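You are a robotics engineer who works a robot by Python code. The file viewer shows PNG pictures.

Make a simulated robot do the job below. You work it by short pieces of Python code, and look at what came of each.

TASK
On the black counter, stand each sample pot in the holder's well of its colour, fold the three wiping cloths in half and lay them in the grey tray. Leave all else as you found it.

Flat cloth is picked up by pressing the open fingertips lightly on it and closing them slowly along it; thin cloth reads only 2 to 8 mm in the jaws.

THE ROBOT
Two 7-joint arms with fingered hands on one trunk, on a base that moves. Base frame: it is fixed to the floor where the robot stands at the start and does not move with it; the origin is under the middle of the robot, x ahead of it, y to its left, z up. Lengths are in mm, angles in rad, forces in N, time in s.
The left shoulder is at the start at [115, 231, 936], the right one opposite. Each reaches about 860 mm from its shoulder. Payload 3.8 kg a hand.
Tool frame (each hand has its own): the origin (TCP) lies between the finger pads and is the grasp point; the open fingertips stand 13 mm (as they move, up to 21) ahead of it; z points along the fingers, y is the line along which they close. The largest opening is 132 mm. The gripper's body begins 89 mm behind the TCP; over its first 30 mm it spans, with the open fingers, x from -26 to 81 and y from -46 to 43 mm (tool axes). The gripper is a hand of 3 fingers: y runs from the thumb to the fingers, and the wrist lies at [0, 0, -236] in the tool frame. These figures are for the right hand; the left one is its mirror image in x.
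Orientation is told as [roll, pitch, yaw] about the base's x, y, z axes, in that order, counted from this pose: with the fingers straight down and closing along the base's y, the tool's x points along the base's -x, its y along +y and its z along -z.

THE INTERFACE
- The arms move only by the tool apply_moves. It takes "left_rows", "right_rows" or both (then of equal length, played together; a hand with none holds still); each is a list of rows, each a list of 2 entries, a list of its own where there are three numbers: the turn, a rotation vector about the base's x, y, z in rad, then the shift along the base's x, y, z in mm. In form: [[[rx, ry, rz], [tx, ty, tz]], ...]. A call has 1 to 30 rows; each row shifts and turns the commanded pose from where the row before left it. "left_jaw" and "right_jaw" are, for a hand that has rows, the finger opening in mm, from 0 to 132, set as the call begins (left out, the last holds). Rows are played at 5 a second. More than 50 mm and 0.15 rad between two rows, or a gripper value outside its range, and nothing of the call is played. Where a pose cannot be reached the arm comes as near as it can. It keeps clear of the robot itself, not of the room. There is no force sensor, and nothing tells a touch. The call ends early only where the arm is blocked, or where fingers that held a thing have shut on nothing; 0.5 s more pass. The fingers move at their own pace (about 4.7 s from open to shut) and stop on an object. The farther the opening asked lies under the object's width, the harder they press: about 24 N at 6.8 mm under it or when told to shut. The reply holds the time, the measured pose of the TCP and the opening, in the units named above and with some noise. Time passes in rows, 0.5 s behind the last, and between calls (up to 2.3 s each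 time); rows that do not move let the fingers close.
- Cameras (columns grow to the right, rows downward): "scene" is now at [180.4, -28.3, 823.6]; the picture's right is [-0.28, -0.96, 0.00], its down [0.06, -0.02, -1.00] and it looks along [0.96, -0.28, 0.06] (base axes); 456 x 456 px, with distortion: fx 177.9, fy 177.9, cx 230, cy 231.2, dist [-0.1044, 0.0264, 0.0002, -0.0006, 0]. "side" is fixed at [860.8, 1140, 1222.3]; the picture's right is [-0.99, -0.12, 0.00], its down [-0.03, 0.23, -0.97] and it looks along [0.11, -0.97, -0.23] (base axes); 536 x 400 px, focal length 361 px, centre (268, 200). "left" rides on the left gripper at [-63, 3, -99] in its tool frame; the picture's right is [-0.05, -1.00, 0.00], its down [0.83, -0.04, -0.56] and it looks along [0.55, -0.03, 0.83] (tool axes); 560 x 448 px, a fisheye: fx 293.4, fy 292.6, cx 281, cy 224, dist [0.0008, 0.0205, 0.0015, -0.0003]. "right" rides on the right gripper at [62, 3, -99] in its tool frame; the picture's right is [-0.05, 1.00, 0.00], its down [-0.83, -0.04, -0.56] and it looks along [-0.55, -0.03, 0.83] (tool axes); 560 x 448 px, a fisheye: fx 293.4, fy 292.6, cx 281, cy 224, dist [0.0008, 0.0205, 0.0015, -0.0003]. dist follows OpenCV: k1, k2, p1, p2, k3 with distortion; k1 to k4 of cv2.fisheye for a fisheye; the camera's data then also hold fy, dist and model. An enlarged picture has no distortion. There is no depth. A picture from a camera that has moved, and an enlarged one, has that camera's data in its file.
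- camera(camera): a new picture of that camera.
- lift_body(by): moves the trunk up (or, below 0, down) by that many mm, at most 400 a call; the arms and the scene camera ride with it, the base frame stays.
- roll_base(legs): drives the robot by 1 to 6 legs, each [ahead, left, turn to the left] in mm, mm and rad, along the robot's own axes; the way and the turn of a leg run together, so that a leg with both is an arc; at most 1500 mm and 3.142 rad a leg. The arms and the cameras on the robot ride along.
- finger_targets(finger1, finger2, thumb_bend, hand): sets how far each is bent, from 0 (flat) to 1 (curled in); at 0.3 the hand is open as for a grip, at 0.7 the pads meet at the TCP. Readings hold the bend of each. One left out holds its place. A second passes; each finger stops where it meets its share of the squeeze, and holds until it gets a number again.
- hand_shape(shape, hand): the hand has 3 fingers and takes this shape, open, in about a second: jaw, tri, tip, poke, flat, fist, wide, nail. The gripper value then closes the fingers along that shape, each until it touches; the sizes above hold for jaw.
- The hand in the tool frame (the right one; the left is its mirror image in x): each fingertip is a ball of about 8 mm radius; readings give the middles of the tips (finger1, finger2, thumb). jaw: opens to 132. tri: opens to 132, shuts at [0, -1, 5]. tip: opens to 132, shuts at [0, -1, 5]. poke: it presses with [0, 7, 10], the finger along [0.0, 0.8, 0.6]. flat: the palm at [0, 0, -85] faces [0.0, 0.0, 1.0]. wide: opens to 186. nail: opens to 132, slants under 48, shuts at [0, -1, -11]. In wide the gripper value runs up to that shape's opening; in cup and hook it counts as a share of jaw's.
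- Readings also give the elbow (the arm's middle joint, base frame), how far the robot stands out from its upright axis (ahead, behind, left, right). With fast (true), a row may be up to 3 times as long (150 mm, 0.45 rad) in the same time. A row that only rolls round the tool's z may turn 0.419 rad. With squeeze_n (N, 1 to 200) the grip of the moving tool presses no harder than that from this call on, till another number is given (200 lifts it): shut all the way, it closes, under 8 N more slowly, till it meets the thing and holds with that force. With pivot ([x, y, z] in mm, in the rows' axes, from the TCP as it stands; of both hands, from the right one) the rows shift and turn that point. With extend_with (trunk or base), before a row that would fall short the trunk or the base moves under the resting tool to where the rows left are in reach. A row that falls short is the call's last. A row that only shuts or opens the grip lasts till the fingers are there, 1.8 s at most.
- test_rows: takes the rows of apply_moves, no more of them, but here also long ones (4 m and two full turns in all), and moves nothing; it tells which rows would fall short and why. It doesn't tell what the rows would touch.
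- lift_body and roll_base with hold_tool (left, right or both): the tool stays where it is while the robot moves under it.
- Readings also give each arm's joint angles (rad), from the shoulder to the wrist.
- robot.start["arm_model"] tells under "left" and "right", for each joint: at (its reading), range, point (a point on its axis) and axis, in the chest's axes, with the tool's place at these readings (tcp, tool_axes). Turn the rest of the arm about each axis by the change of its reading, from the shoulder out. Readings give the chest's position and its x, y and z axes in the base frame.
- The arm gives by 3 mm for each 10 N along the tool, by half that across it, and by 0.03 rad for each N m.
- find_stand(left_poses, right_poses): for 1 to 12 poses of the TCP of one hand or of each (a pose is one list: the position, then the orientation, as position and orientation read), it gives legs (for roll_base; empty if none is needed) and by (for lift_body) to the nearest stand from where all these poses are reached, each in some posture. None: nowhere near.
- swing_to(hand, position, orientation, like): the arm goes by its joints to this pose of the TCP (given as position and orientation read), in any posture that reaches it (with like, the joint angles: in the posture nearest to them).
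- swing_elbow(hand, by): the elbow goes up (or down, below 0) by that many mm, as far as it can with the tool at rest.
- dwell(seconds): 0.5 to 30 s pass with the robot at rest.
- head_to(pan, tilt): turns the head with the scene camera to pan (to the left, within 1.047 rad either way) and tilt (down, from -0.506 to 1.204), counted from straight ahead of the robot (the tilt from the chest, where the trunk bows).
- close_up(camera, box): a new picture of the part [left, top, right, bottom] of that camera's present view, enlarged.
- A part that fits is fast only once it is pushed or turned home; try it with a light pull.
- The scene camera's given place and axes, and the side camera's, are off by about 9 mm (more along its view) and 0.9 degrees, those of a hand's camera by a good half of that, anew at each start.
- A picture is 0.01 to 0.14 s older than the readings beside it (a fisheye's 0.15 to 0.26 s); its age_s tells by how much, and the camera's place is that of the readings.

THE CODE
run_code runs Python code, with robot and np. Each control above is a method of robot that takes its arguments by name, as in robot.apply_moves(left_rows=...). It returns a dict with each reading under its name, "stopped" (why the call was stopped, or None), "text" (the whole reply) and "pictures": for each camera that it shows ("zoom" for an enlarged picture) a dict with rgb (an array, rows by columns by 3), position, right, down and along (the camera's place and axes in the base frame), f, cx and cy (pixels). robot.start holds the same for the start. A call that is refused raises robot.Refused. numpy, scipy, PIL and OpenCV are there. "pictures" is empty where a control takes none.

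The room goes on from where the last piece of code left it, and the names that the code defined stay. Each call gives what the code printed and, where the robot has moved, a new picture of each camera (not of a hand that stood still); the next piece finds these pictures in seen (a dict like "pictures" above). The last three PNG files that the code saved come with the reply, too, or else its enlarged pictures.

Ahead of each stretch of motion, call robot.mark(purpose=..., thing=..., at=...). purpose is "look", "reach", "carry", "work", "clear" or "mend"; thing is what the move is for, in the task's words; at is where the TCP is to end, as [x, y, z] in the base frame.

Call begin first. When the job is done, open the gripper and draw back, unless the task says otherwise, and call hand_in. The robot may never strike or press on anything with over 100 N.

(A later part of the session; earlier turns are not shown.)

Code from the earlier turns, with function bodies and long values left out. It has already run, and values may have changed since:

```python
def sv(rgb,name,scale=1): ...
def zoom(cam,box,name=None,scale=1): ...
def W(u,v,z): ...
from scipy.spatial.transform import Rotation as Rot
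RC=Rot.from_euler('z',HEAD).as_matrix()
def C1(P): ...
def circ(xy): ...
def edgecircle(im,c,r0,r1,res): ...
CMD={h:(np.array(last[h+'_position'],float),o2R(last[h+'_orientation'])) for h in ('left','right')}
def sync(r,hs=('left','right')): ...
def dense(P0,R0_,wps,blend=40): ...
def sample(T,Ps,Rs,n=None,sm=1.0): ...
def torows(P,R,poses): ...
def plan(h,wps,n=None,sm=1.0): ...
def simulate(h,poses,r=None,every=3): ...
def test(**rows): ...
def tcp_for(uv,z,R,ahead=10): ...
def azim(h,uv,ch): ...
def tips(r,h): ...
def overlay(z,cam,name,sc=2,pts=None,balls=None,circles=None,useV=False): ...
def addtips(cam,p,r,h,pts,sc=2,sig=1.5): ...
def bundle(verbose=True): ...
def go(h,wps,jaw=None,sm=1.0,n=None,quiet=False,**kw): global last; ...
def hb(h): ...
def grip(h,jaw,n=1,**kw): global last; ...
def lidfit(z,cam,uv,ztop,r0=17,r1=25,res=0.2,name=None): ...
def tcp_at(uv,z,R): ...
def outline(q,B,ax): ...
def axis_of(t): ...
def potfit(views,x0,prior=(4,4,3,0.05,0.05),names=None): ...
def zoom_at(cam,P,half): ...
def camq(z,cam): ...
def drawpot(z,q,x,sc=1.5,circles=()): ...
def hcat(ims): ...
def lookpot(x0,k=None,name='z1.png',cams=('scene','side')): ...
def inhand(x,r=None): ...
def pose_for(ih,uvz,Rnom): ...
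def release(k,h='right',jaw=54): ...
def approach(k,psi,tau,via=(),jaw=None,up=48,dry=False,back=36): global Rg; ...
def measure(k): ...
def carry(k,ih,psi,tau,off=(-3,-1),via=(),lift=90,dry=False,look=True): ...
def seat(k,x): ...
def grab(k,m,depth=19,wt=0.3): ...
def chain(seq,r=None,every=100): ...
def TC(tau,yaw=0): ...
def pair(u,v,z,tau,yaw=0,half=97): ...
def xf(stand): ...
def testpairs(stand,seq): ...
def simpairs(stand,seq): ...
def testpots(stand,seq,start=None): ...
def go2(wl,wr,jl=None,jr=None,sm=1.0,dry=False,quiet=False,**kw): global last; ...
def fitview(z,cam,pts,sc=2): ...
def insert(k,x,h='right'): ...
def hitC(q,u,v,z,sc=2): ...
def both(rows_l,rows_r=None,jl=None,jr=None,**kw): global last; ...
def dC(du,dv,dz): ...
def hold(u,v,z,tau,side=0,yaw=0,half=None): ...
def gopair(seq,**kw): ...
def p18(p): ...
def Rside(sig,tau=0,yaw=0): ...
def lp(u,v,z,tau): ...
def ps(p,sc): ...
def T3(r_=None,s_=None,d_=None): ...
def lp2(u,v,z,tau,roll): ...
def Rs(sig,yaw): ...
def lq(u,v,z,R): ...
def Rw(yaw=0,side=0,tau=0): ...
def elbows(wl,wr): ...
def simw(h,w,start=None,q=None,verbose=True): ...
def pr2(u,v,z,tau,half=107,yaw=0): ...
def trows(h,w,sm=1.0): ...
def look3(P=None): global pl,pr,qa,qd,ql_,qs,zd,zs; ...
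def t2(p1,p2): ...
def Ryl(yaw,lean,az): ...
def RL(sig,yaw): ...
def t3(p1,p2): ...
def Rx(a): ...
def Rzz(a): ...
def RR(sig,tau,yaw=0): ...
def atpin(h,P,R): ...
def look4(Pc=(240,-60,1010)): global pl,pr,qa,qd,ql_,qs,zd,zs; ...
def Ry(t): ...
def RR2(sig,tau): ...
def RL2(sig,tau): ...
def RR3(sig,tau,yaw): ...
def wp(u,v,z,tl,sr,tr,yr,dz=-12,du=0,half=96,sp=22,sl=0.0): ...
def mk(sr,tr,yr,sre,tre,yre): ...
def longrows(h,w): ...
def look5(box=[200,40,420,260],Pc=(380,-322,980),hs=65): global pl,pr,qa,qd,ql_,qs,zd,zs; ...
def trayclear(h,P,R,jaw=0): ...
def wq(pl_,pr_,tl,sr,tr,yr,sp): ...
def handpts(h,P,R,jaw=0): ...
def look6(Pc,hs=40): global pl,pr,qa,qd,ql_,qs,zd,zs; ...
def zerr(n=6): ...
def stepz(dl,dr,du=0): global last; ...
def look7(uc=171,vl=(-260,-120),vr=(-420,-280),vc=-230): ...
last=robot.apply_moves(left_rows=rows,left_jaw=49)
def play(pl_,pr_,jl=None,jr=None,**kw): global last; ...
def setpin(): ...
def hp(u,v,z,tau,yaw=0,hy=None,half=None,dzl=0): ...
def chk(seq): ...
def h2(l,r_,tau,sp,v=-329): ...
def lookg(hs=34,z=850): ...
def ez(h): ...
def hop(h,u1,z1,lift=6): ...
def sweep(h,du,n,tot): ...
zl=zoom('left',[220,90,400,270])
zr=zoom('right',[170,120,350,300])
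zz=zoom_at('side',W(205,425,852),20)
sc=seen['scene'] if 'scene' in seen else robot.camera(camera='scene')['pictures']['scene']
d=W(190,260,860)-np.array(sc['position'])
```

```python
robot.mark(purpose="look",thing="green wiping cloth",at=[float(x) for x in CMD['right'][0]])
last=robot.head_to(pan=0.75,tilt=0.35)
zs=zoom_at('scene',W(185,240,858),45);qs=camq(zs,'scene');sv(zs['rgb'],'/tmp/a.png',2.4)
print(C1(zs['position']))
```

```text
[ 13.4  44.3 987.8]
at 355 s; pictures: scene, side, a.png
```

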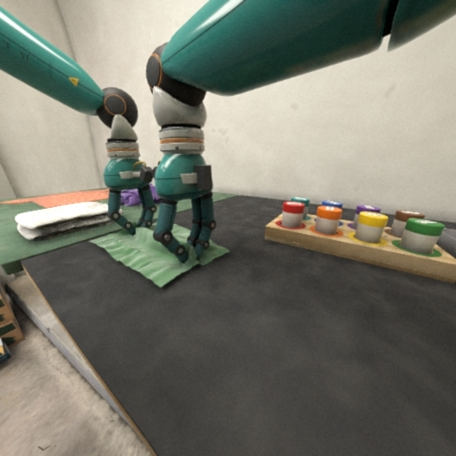

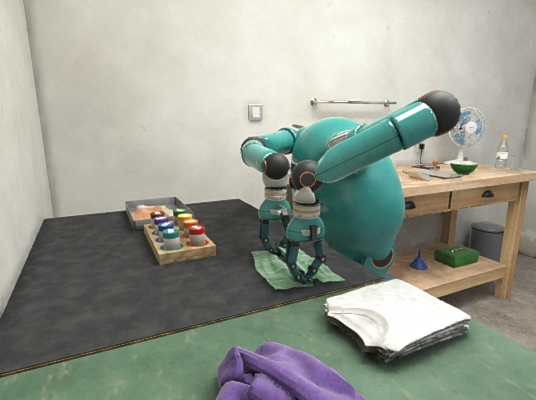

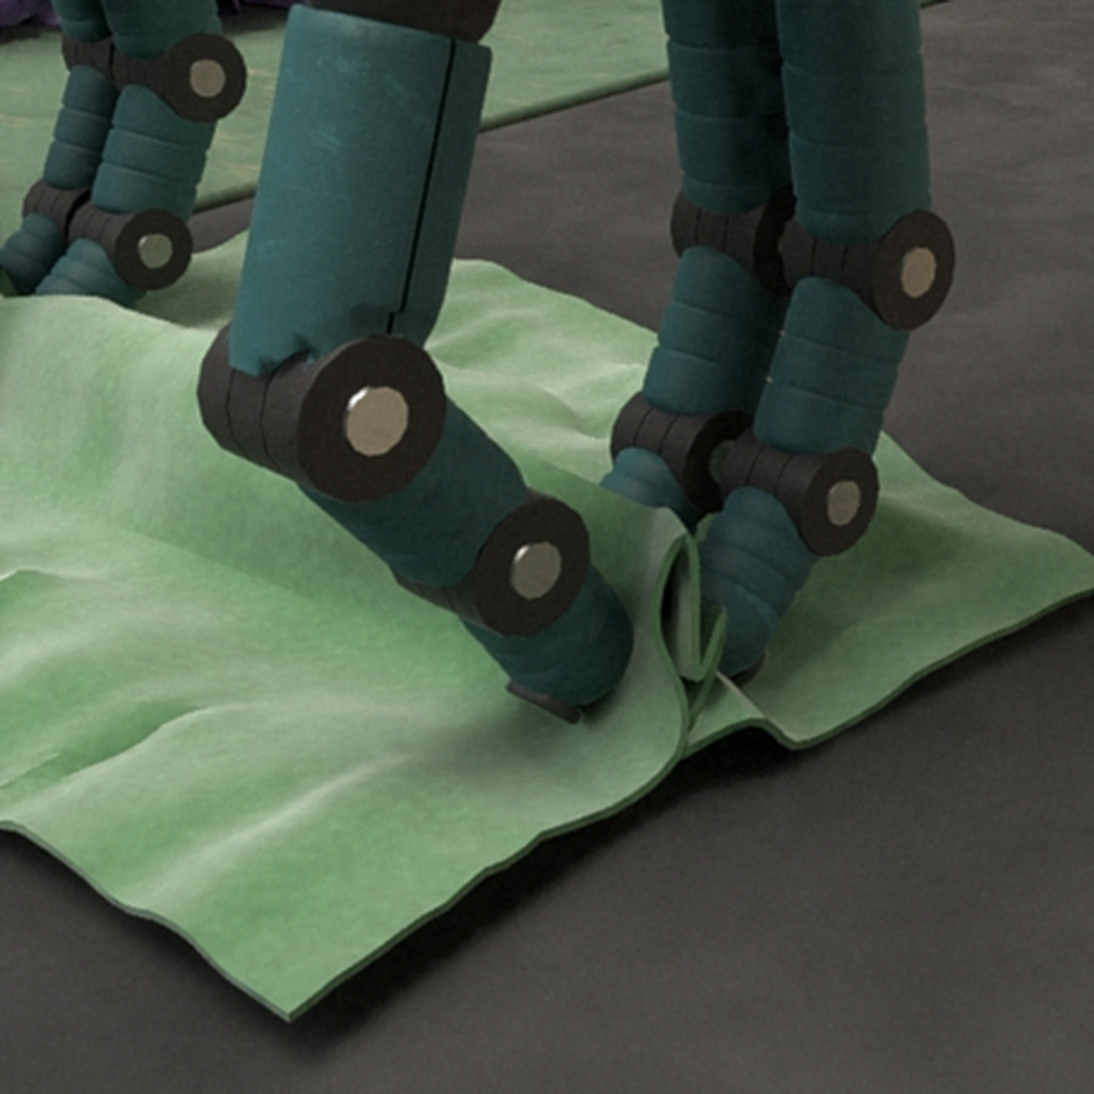

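```python
robot.mark(purpose="mend",thing="green wiping cloth",at=[float(x) for x in W(182,422,854)])
def slide(h,du,z1,n,tot,yaw=-0.09):
    p=C1(CMD[h][0]);return [(W(p[0]+du*min(1,i/n),p[1]+du*np.tan(yaw)*min(1,i/n),p[2]+(z1-p[2])*min(1,i/2)),CMD[h][1]) for i in range(1,tot+1)]
a_,b_=slide('left',-30,854.5,14,18),slide('right',-25,848.0,18,18)
t=robot.test_rows(left_rows=torows(*CMD['left'],a_),right_rows=torows(*CMD['right'],b_));print(t['text'][:200])
assert 'every row' in t['text']
play(a_,b_,jl=78,jr=108,squeeze_n=25)
print(last['stopped'],ez('left'),ez('right'))
for h in ('left','right'): print(h,[np.round(C1(t),1) for t in tips(last,h)])
lookg(45,852)
zs=zoom_at('scene',W(170,260,850),70);qs=camq(zs,'scene');sv(zs['rgb'],'/tmp/c.png',2.2)
```

```text
every row is in reach
left fingertips at the last pose, as now bent (base frame): [[863.0, 339.0, 849.0], [854.0, 362.0, 849.0], [845.0, 343.0, 849.0]]
right fingertips at the last pose, as now bent (
t 358.7 left [182.8 421.1 854.2] err [ 0.3 -0.6 -0.3] [ 0.002 -0.001  0.003] w 74.5 q [1.67, 2.274, -1.747, 2.3, -1.506, 1.065, -2.686] elb [ -62.  532. 1229.] tips [[-11.9, 44.9, 5.3], [11.5, 46.8, 4.1], [0.1, -45.0, 4.0]] chest [809.6, -182.9, 1116.5]
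t 358.7 right [170.  232.3 850.3] err [ 0.5 -2.   2.3] [-0.001  0.008 -0.004] w 85.1 q [2.051, -0.253, -1.309, 1.047, 1.508, -1.52, 1.62] elb [ 126.  -62. 1104.] tips [[11.5, 50.3, 6.1], [-11.8, 49.6, 5.6], [0.1, -48.8, 4.1]] chest [809.6, -182.9, 1116.5]
None -0.2999999999999545 2.2999999999999545
left [array([226.6, 405.3, 849.6]), array([230.5, 428.5, 850.9]), array([138.1, 425.1, 849.5])]
right [array([221.2, 239. , 844.5]), array([218.3, 215.9, 845.1]), array([121.4, 237. , 845.9])]
at 359 s; pictures: scene, right, left, side, b.png, a.png, c.png
```

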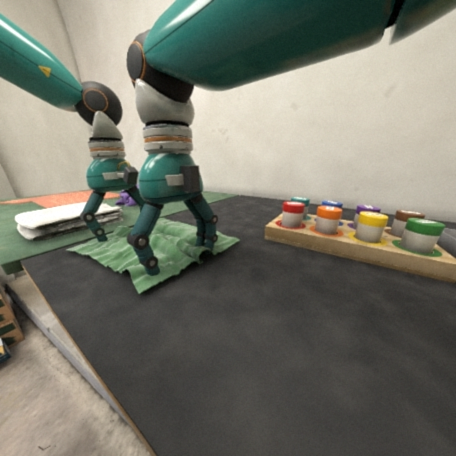

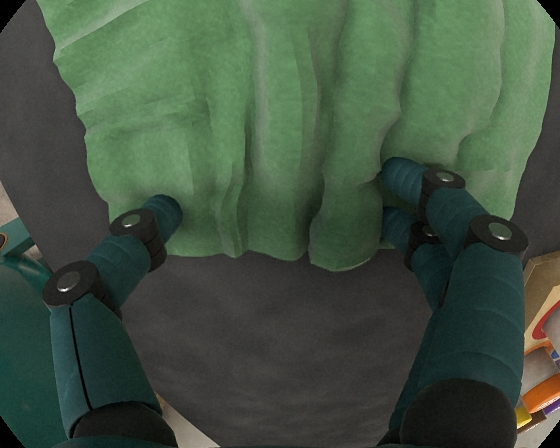

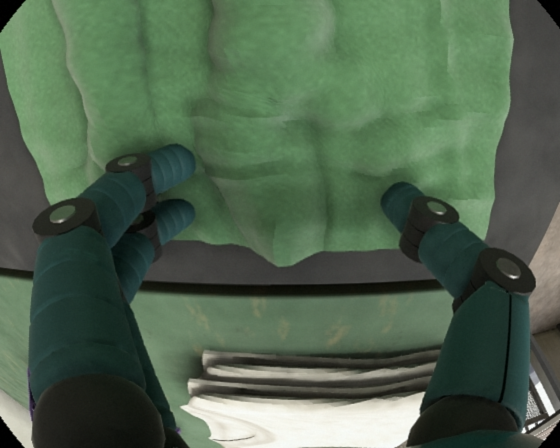

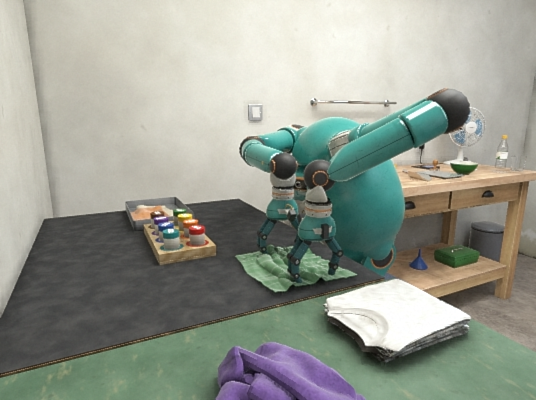

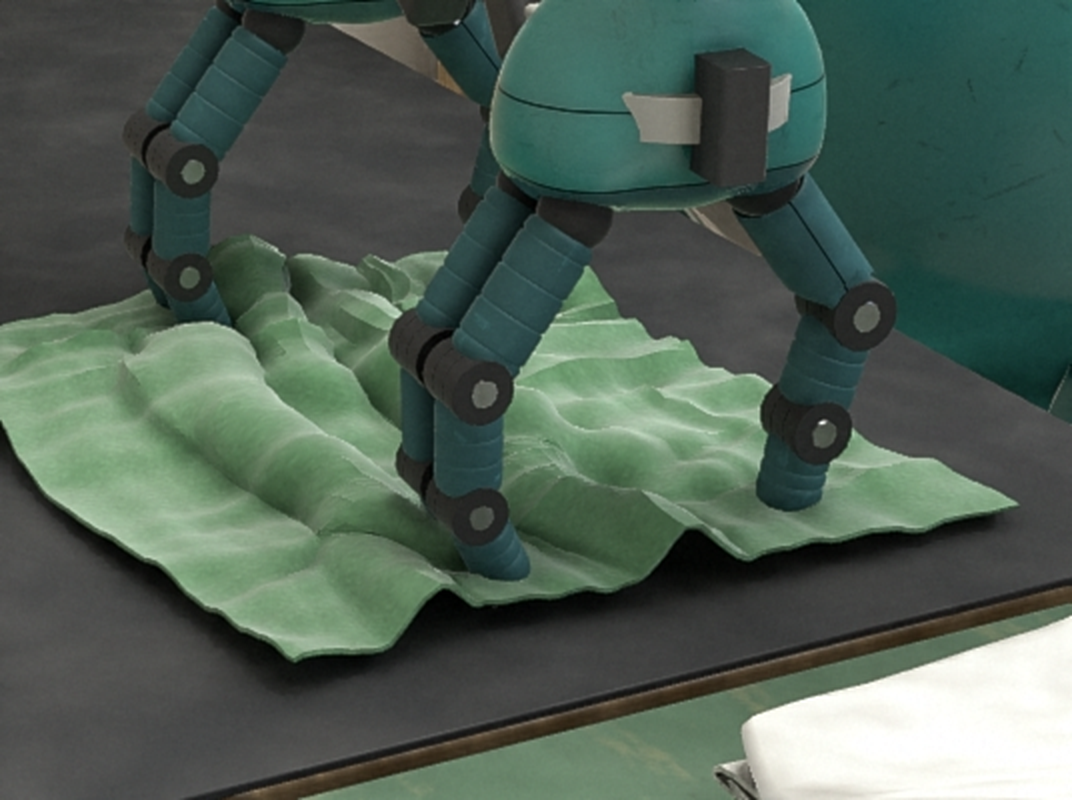

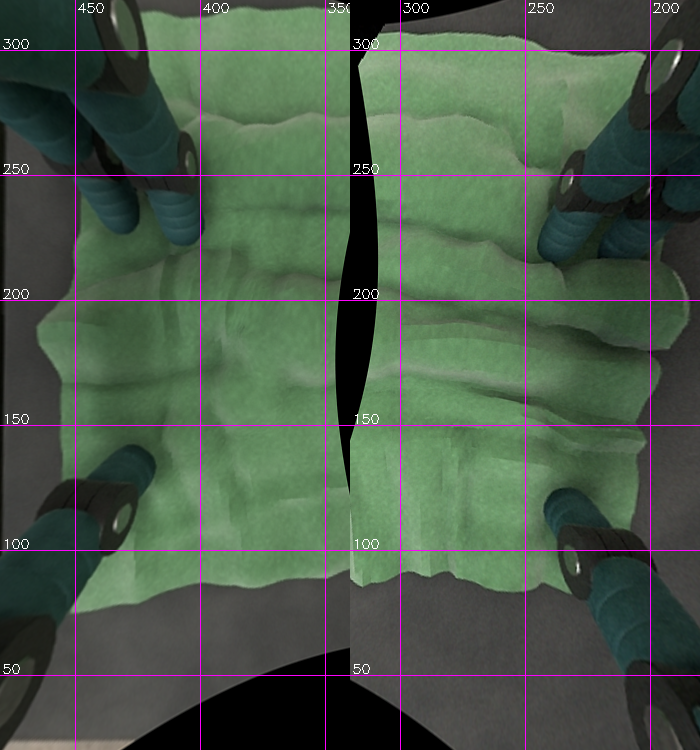

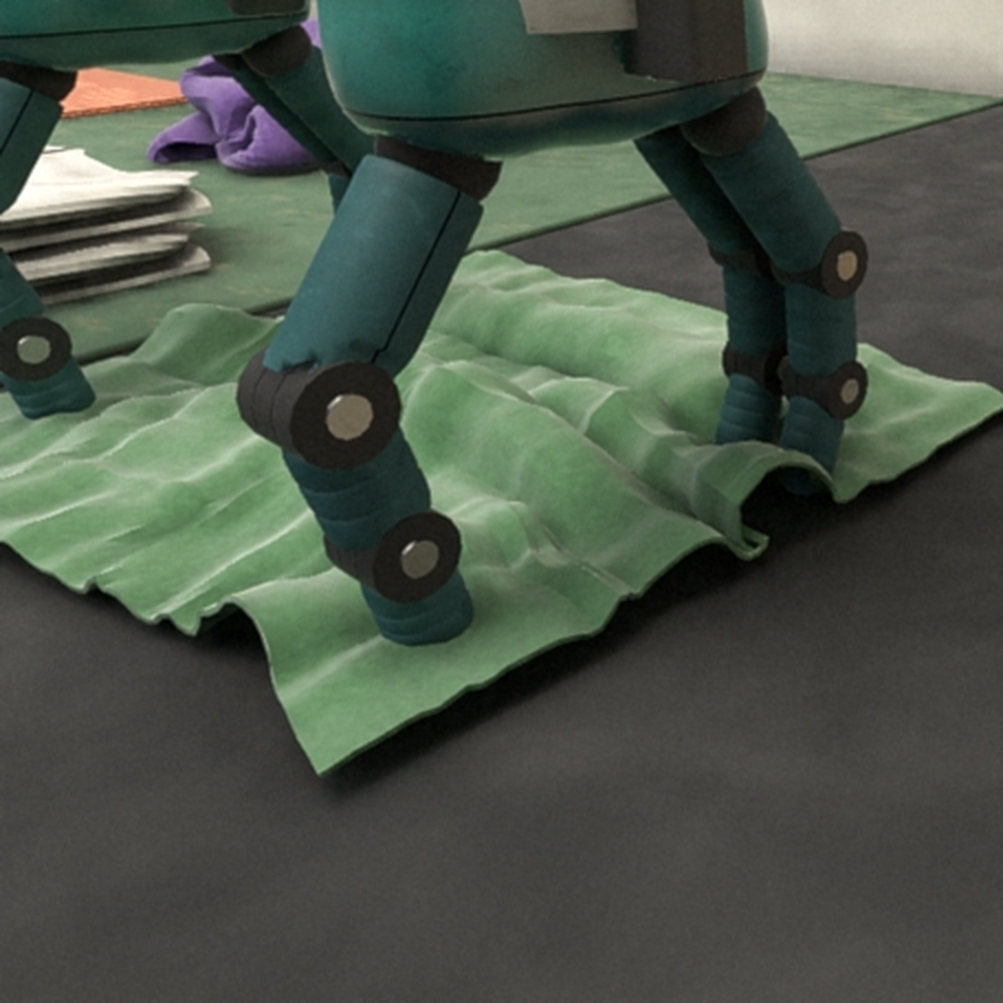

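```python
rr=robot.camera(camera='scene');print(rr['text'][:1500])
lookg(50,852)
zs=zoom_at('scene',W(185,230,850),62);qs=camq(zs,'scene');sv(zs['rgb'],'/tmp/c.png',2.2)
```

```text
taken
at 359 s; pictures: b.png, a.png, c.png
```

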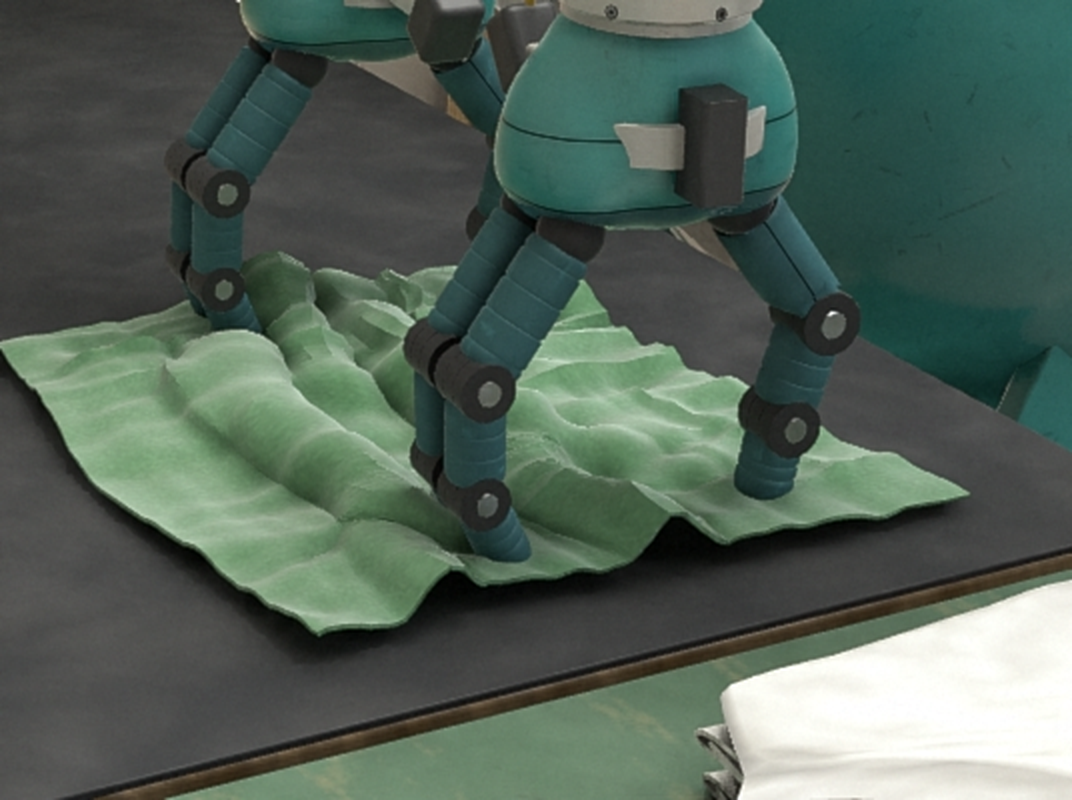

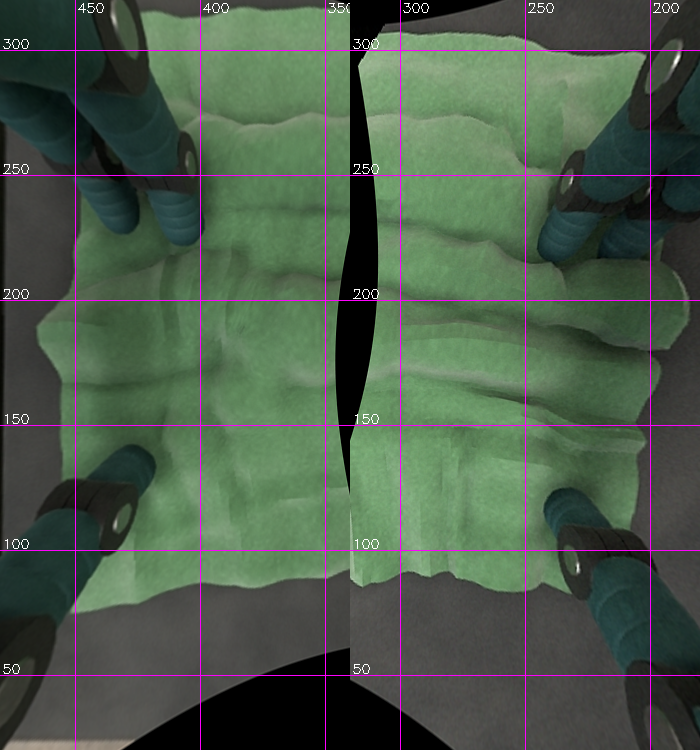

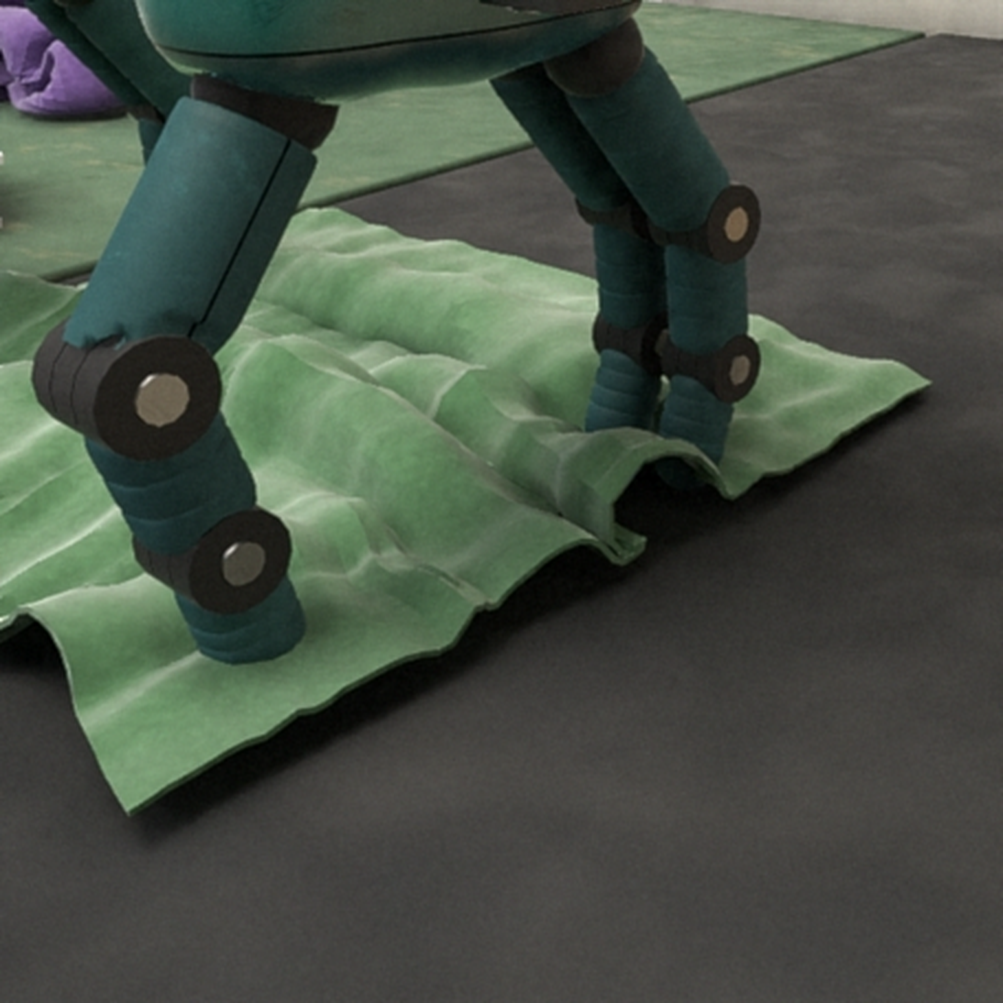

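```python
zs=zoom_at('scene',W(208,212,848),22);sv(zs['rgb'],'/tmp/a.png',2.2)
zr=zoom('right',[290,120,470,300]);sv(zr['rgb'],'/tmp/b.png',1.6)
zl=zoom('left',[130,80,430,320]);sv(zl['rgb'],'/tmp/c.png',1.8)
print(last['right_bend'],last['left_bend'])
```

```text
[0.44, 0.45, 0.45] [0.47, 0.46, 0.48]
at 359 s; pictures: a.png, b.png, c.png
```

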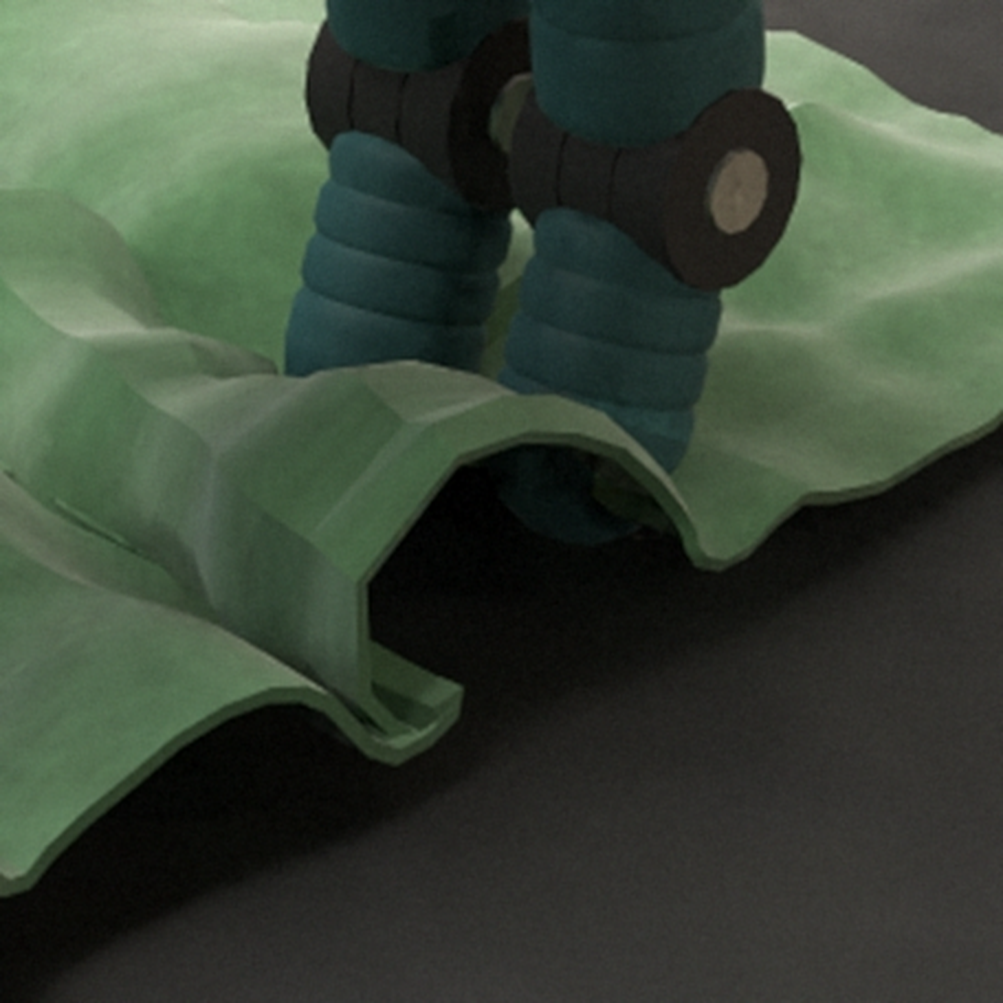

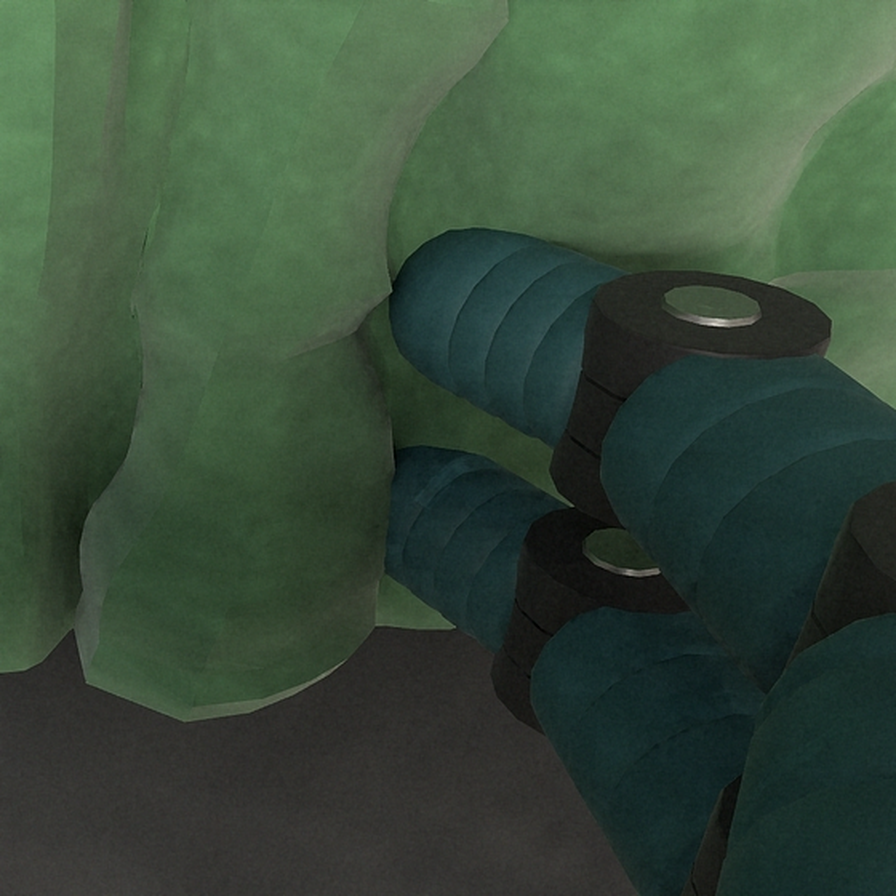

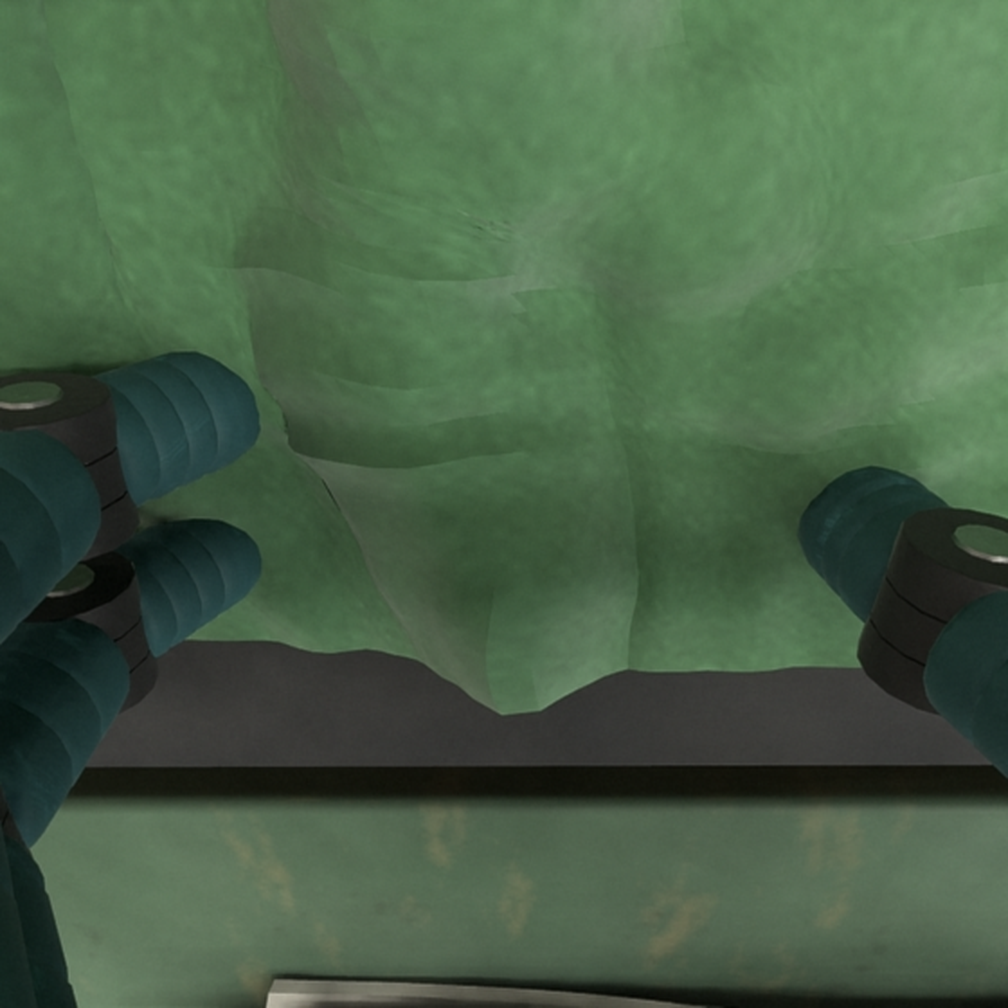

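```python
robot.mark(purpose="reach",thing="green wiping cloth",at=[float(x) for x in W(204,420,868)])
Rg=TC(0.012,-0.05)
def hop2(h,u1,v1,z1,N=12):
    p=C1(CMD[h][0]);out=[];R0=CMD[h][1];rv=Rot.from_matrix(Rg@R0.T).as_rotvec()
    for i in range(1,N+1):
        a=min(1,i/(N-1));b=[0.5,0.85,1][min(i,3)-1]
        out.append((W(p[0]+(u1-p[0])*min(1,i/(8 if h=='left' else 11)),p[1]+(v1-p[1])*a,p[2]+(z1-p[2])*b),Rot.from_rotvec(rv*a).as_matrix()@R0))
    return out
play(hop2('left',204,420,870),hop2('right',197,233,864),jl=42,jr=34)
for h in ('left','right'): print(h,[np.round(C1(t),1) for t in tips(last,h)])
lookg(50,852)
zs=zoom_at('scene',W(185,230,850),62);qs=camq(zs,'scene');sv(zs['rgb'],'/tmp/c.png',2.2)
```

```text
stopped in row 4 (right hand): the held thing left the tool; the commanded pose is now the measured one
t 359.8 left [193.1 420.3 868.2] err [0. 0. 0.] [0. 0. 0.] w 37.6 q [1.684, 2.264, -1.7, 2.272, -1.461, 1.117, -2.69] elb [ -58.  532. 1229.] tips [[-11.8, 27.4, 5.2], [12.2, 26.9, 4.9], [0.6, -25.3, 4.4]] chest [809.7, -182.6, 1116.5]
t 359.8 right [178.6 232.  864.2] err [0. 0. 0.] [0. 0. 0.] w 32.3 q [2.073, -0.248, -1.283, 1.021, 1.518, -1.541, 1.581] elb [ 126.  -61. 1112.] tips [[11.8, 22.0, 4.8], [-11.9, 22.6, 3.9], [-0.1, -19.2, 2.3]] chest [809.7, -182.6, 1116.5]
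left [array([219.5, 406.4, 863.4]), array([220.9, 430.4, 863.6]), array([167.9, 422.8, 863.5])]
right [array([201.6, 241.9, 859.6]), array([200.2, 218.2, 860.6]), array([159.5, 233.4, 861.7])]
at 360 s; pictures: scene, right, left, side, b.png, a.png, c.png
```

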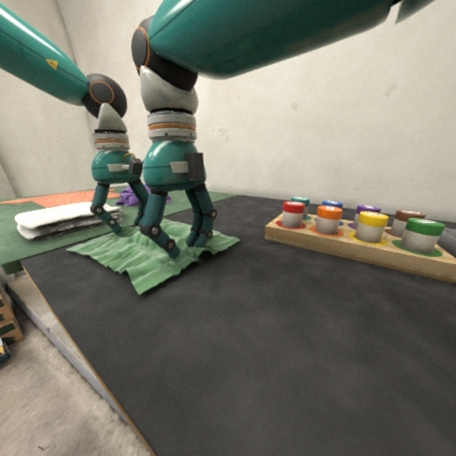

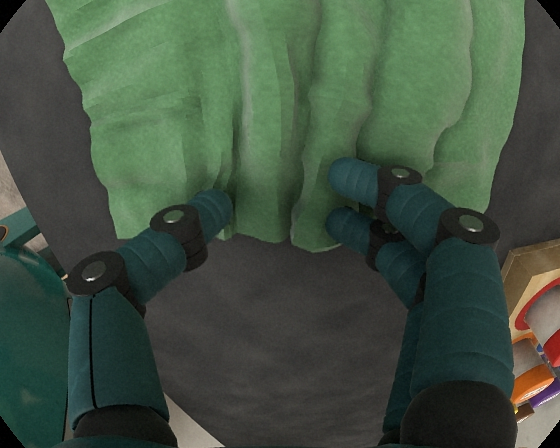

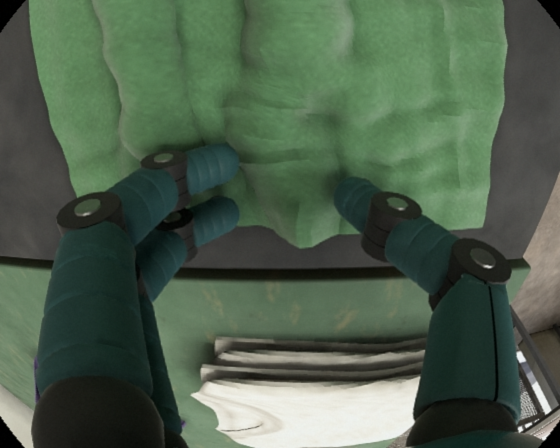

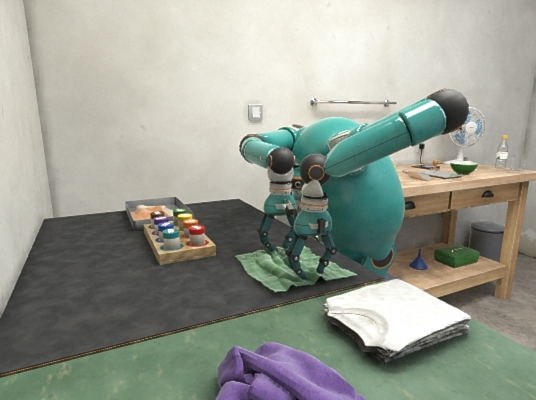

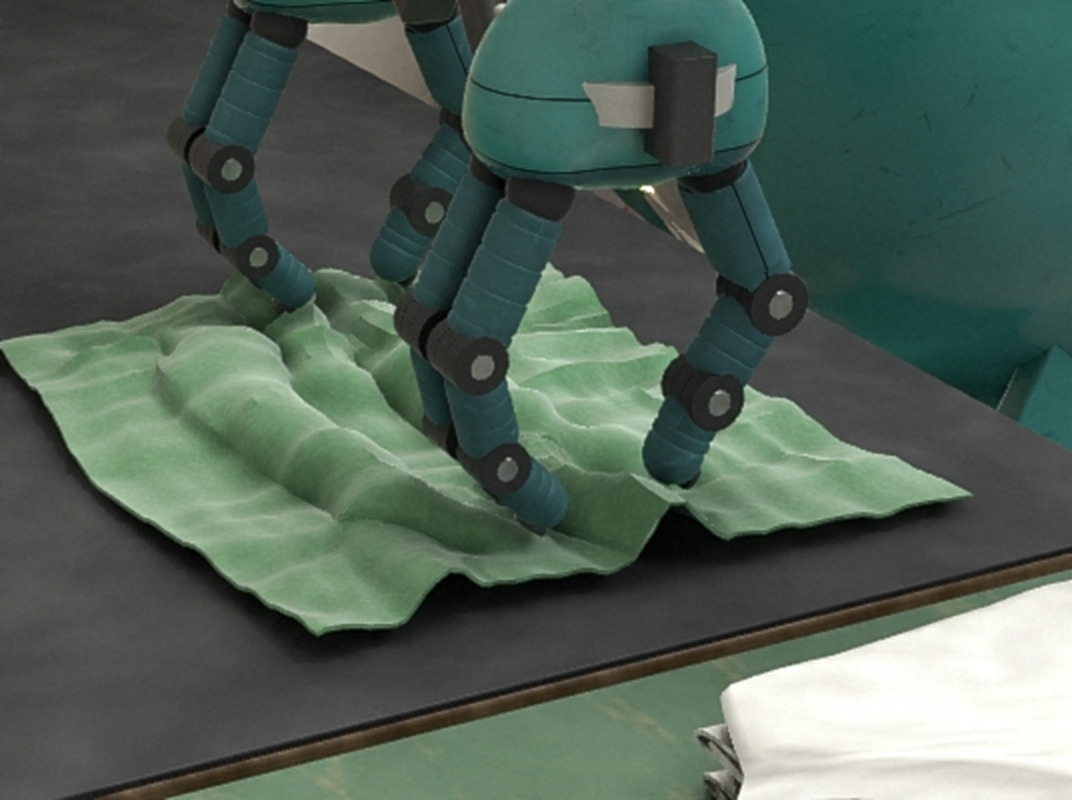

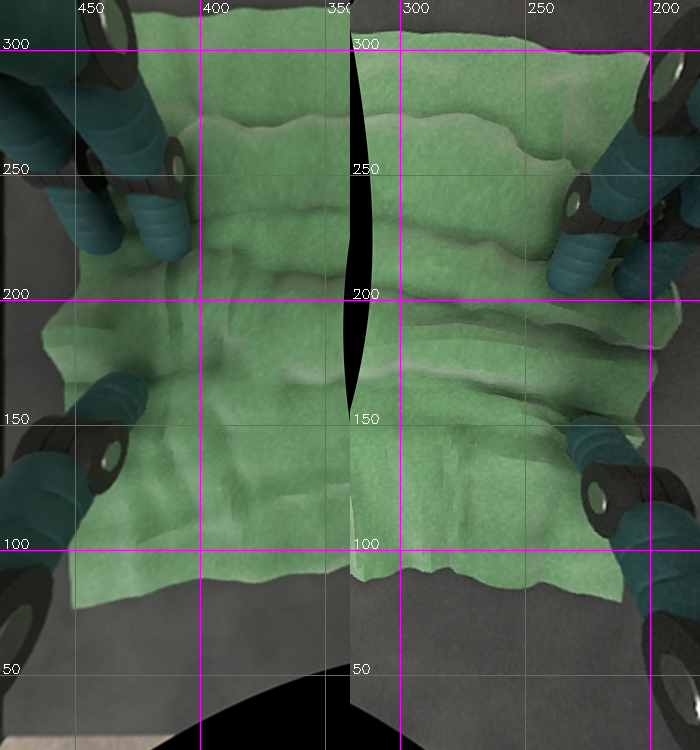

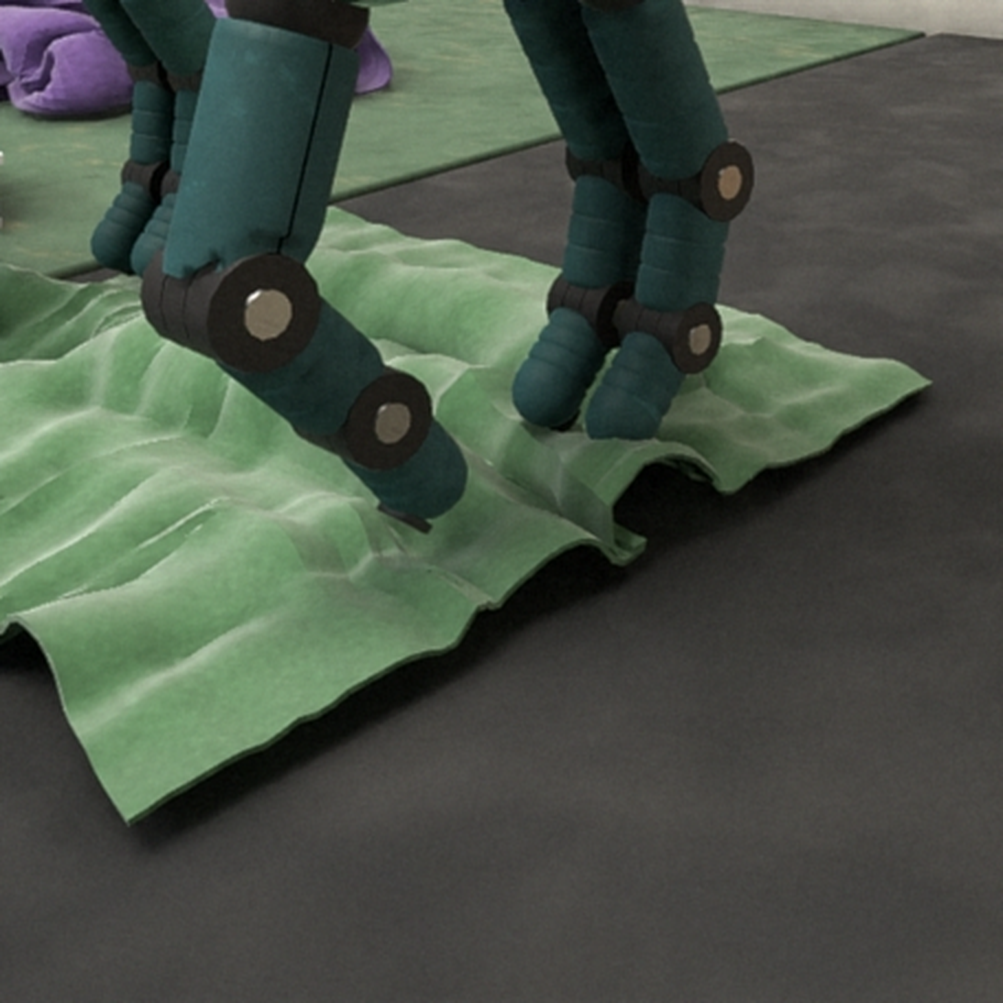

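```python
robot.mark(purpose="reach",thing="green wiping cloth",at=[float(x) for x in W(207,420,855)])
Rg=TC(0.006,-0.05)
wl=[(W(205,420,869),Rg,7),(W(207,420,862),Rg,6),(W(207,420,854.9),Rg,5)]
wr=[(W(195,233,865),Rg,7),(W(196,233,857),Rg,6),(W(196,233,848.4),Rg,5)]
r=go2(wl,wr,jl=38,jr=39)
print(ez('left'),ez('right'))
for h in ('left','right'): print(h,[np.round(C1(t),1) for t in tips(last,h)])
lookg(50,852)
zs=zoom_at('scene',W(185,230,850),62);qs=camq(zs,'scene');sv(zs['rgb'],'/tmp/c.png',2.2)
```

```text
t 361.7 left [207.2 420.3 855.6] err [0.2 0.3 0.7] [ 0.007 -0.003 -0.006] w 37.6 q [1.662, 2.197, -1.709, 2.229, -1.48, 1.089, -2.644] elb [ -37.  532. 1226.] tips [[-11.8, 27.4, 5.2], [12.2, 26.9, 4.9], [-0.4, -28.0, 4.5]] chest [809.5, -182.9, 1116.6]
t 361.7 right [195.6 233.2 849.9] err [-0.4  0.2  1.5] [ 0.003  0.004 -0.004] w 39.5 q [2.049, -0.274, -1.292, 0.925, 1.503, -1.518, 1.473] elb [ 122.  -57. 1102.] tips [[11.8, 26.9, 5.7], [-11.4, 27.0, 5.3], [0.5, -28.0, 3.7]] chest [809.5, -182.9, 1116.6]
0.7000000000000455 1.5
left [array([233.9, 407. , 850.6]), array([234.7, 431. , 851. ]), array([179.2, 421.5, 850.8])]
right [array([223.1, 243.6, 844.3]), array([222. , 220.4, 844.6]), array([167.7, 235.3, 846.1])]
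at 362 s; pictures: scene, right, left, side, b.png, a.png, c.png
```

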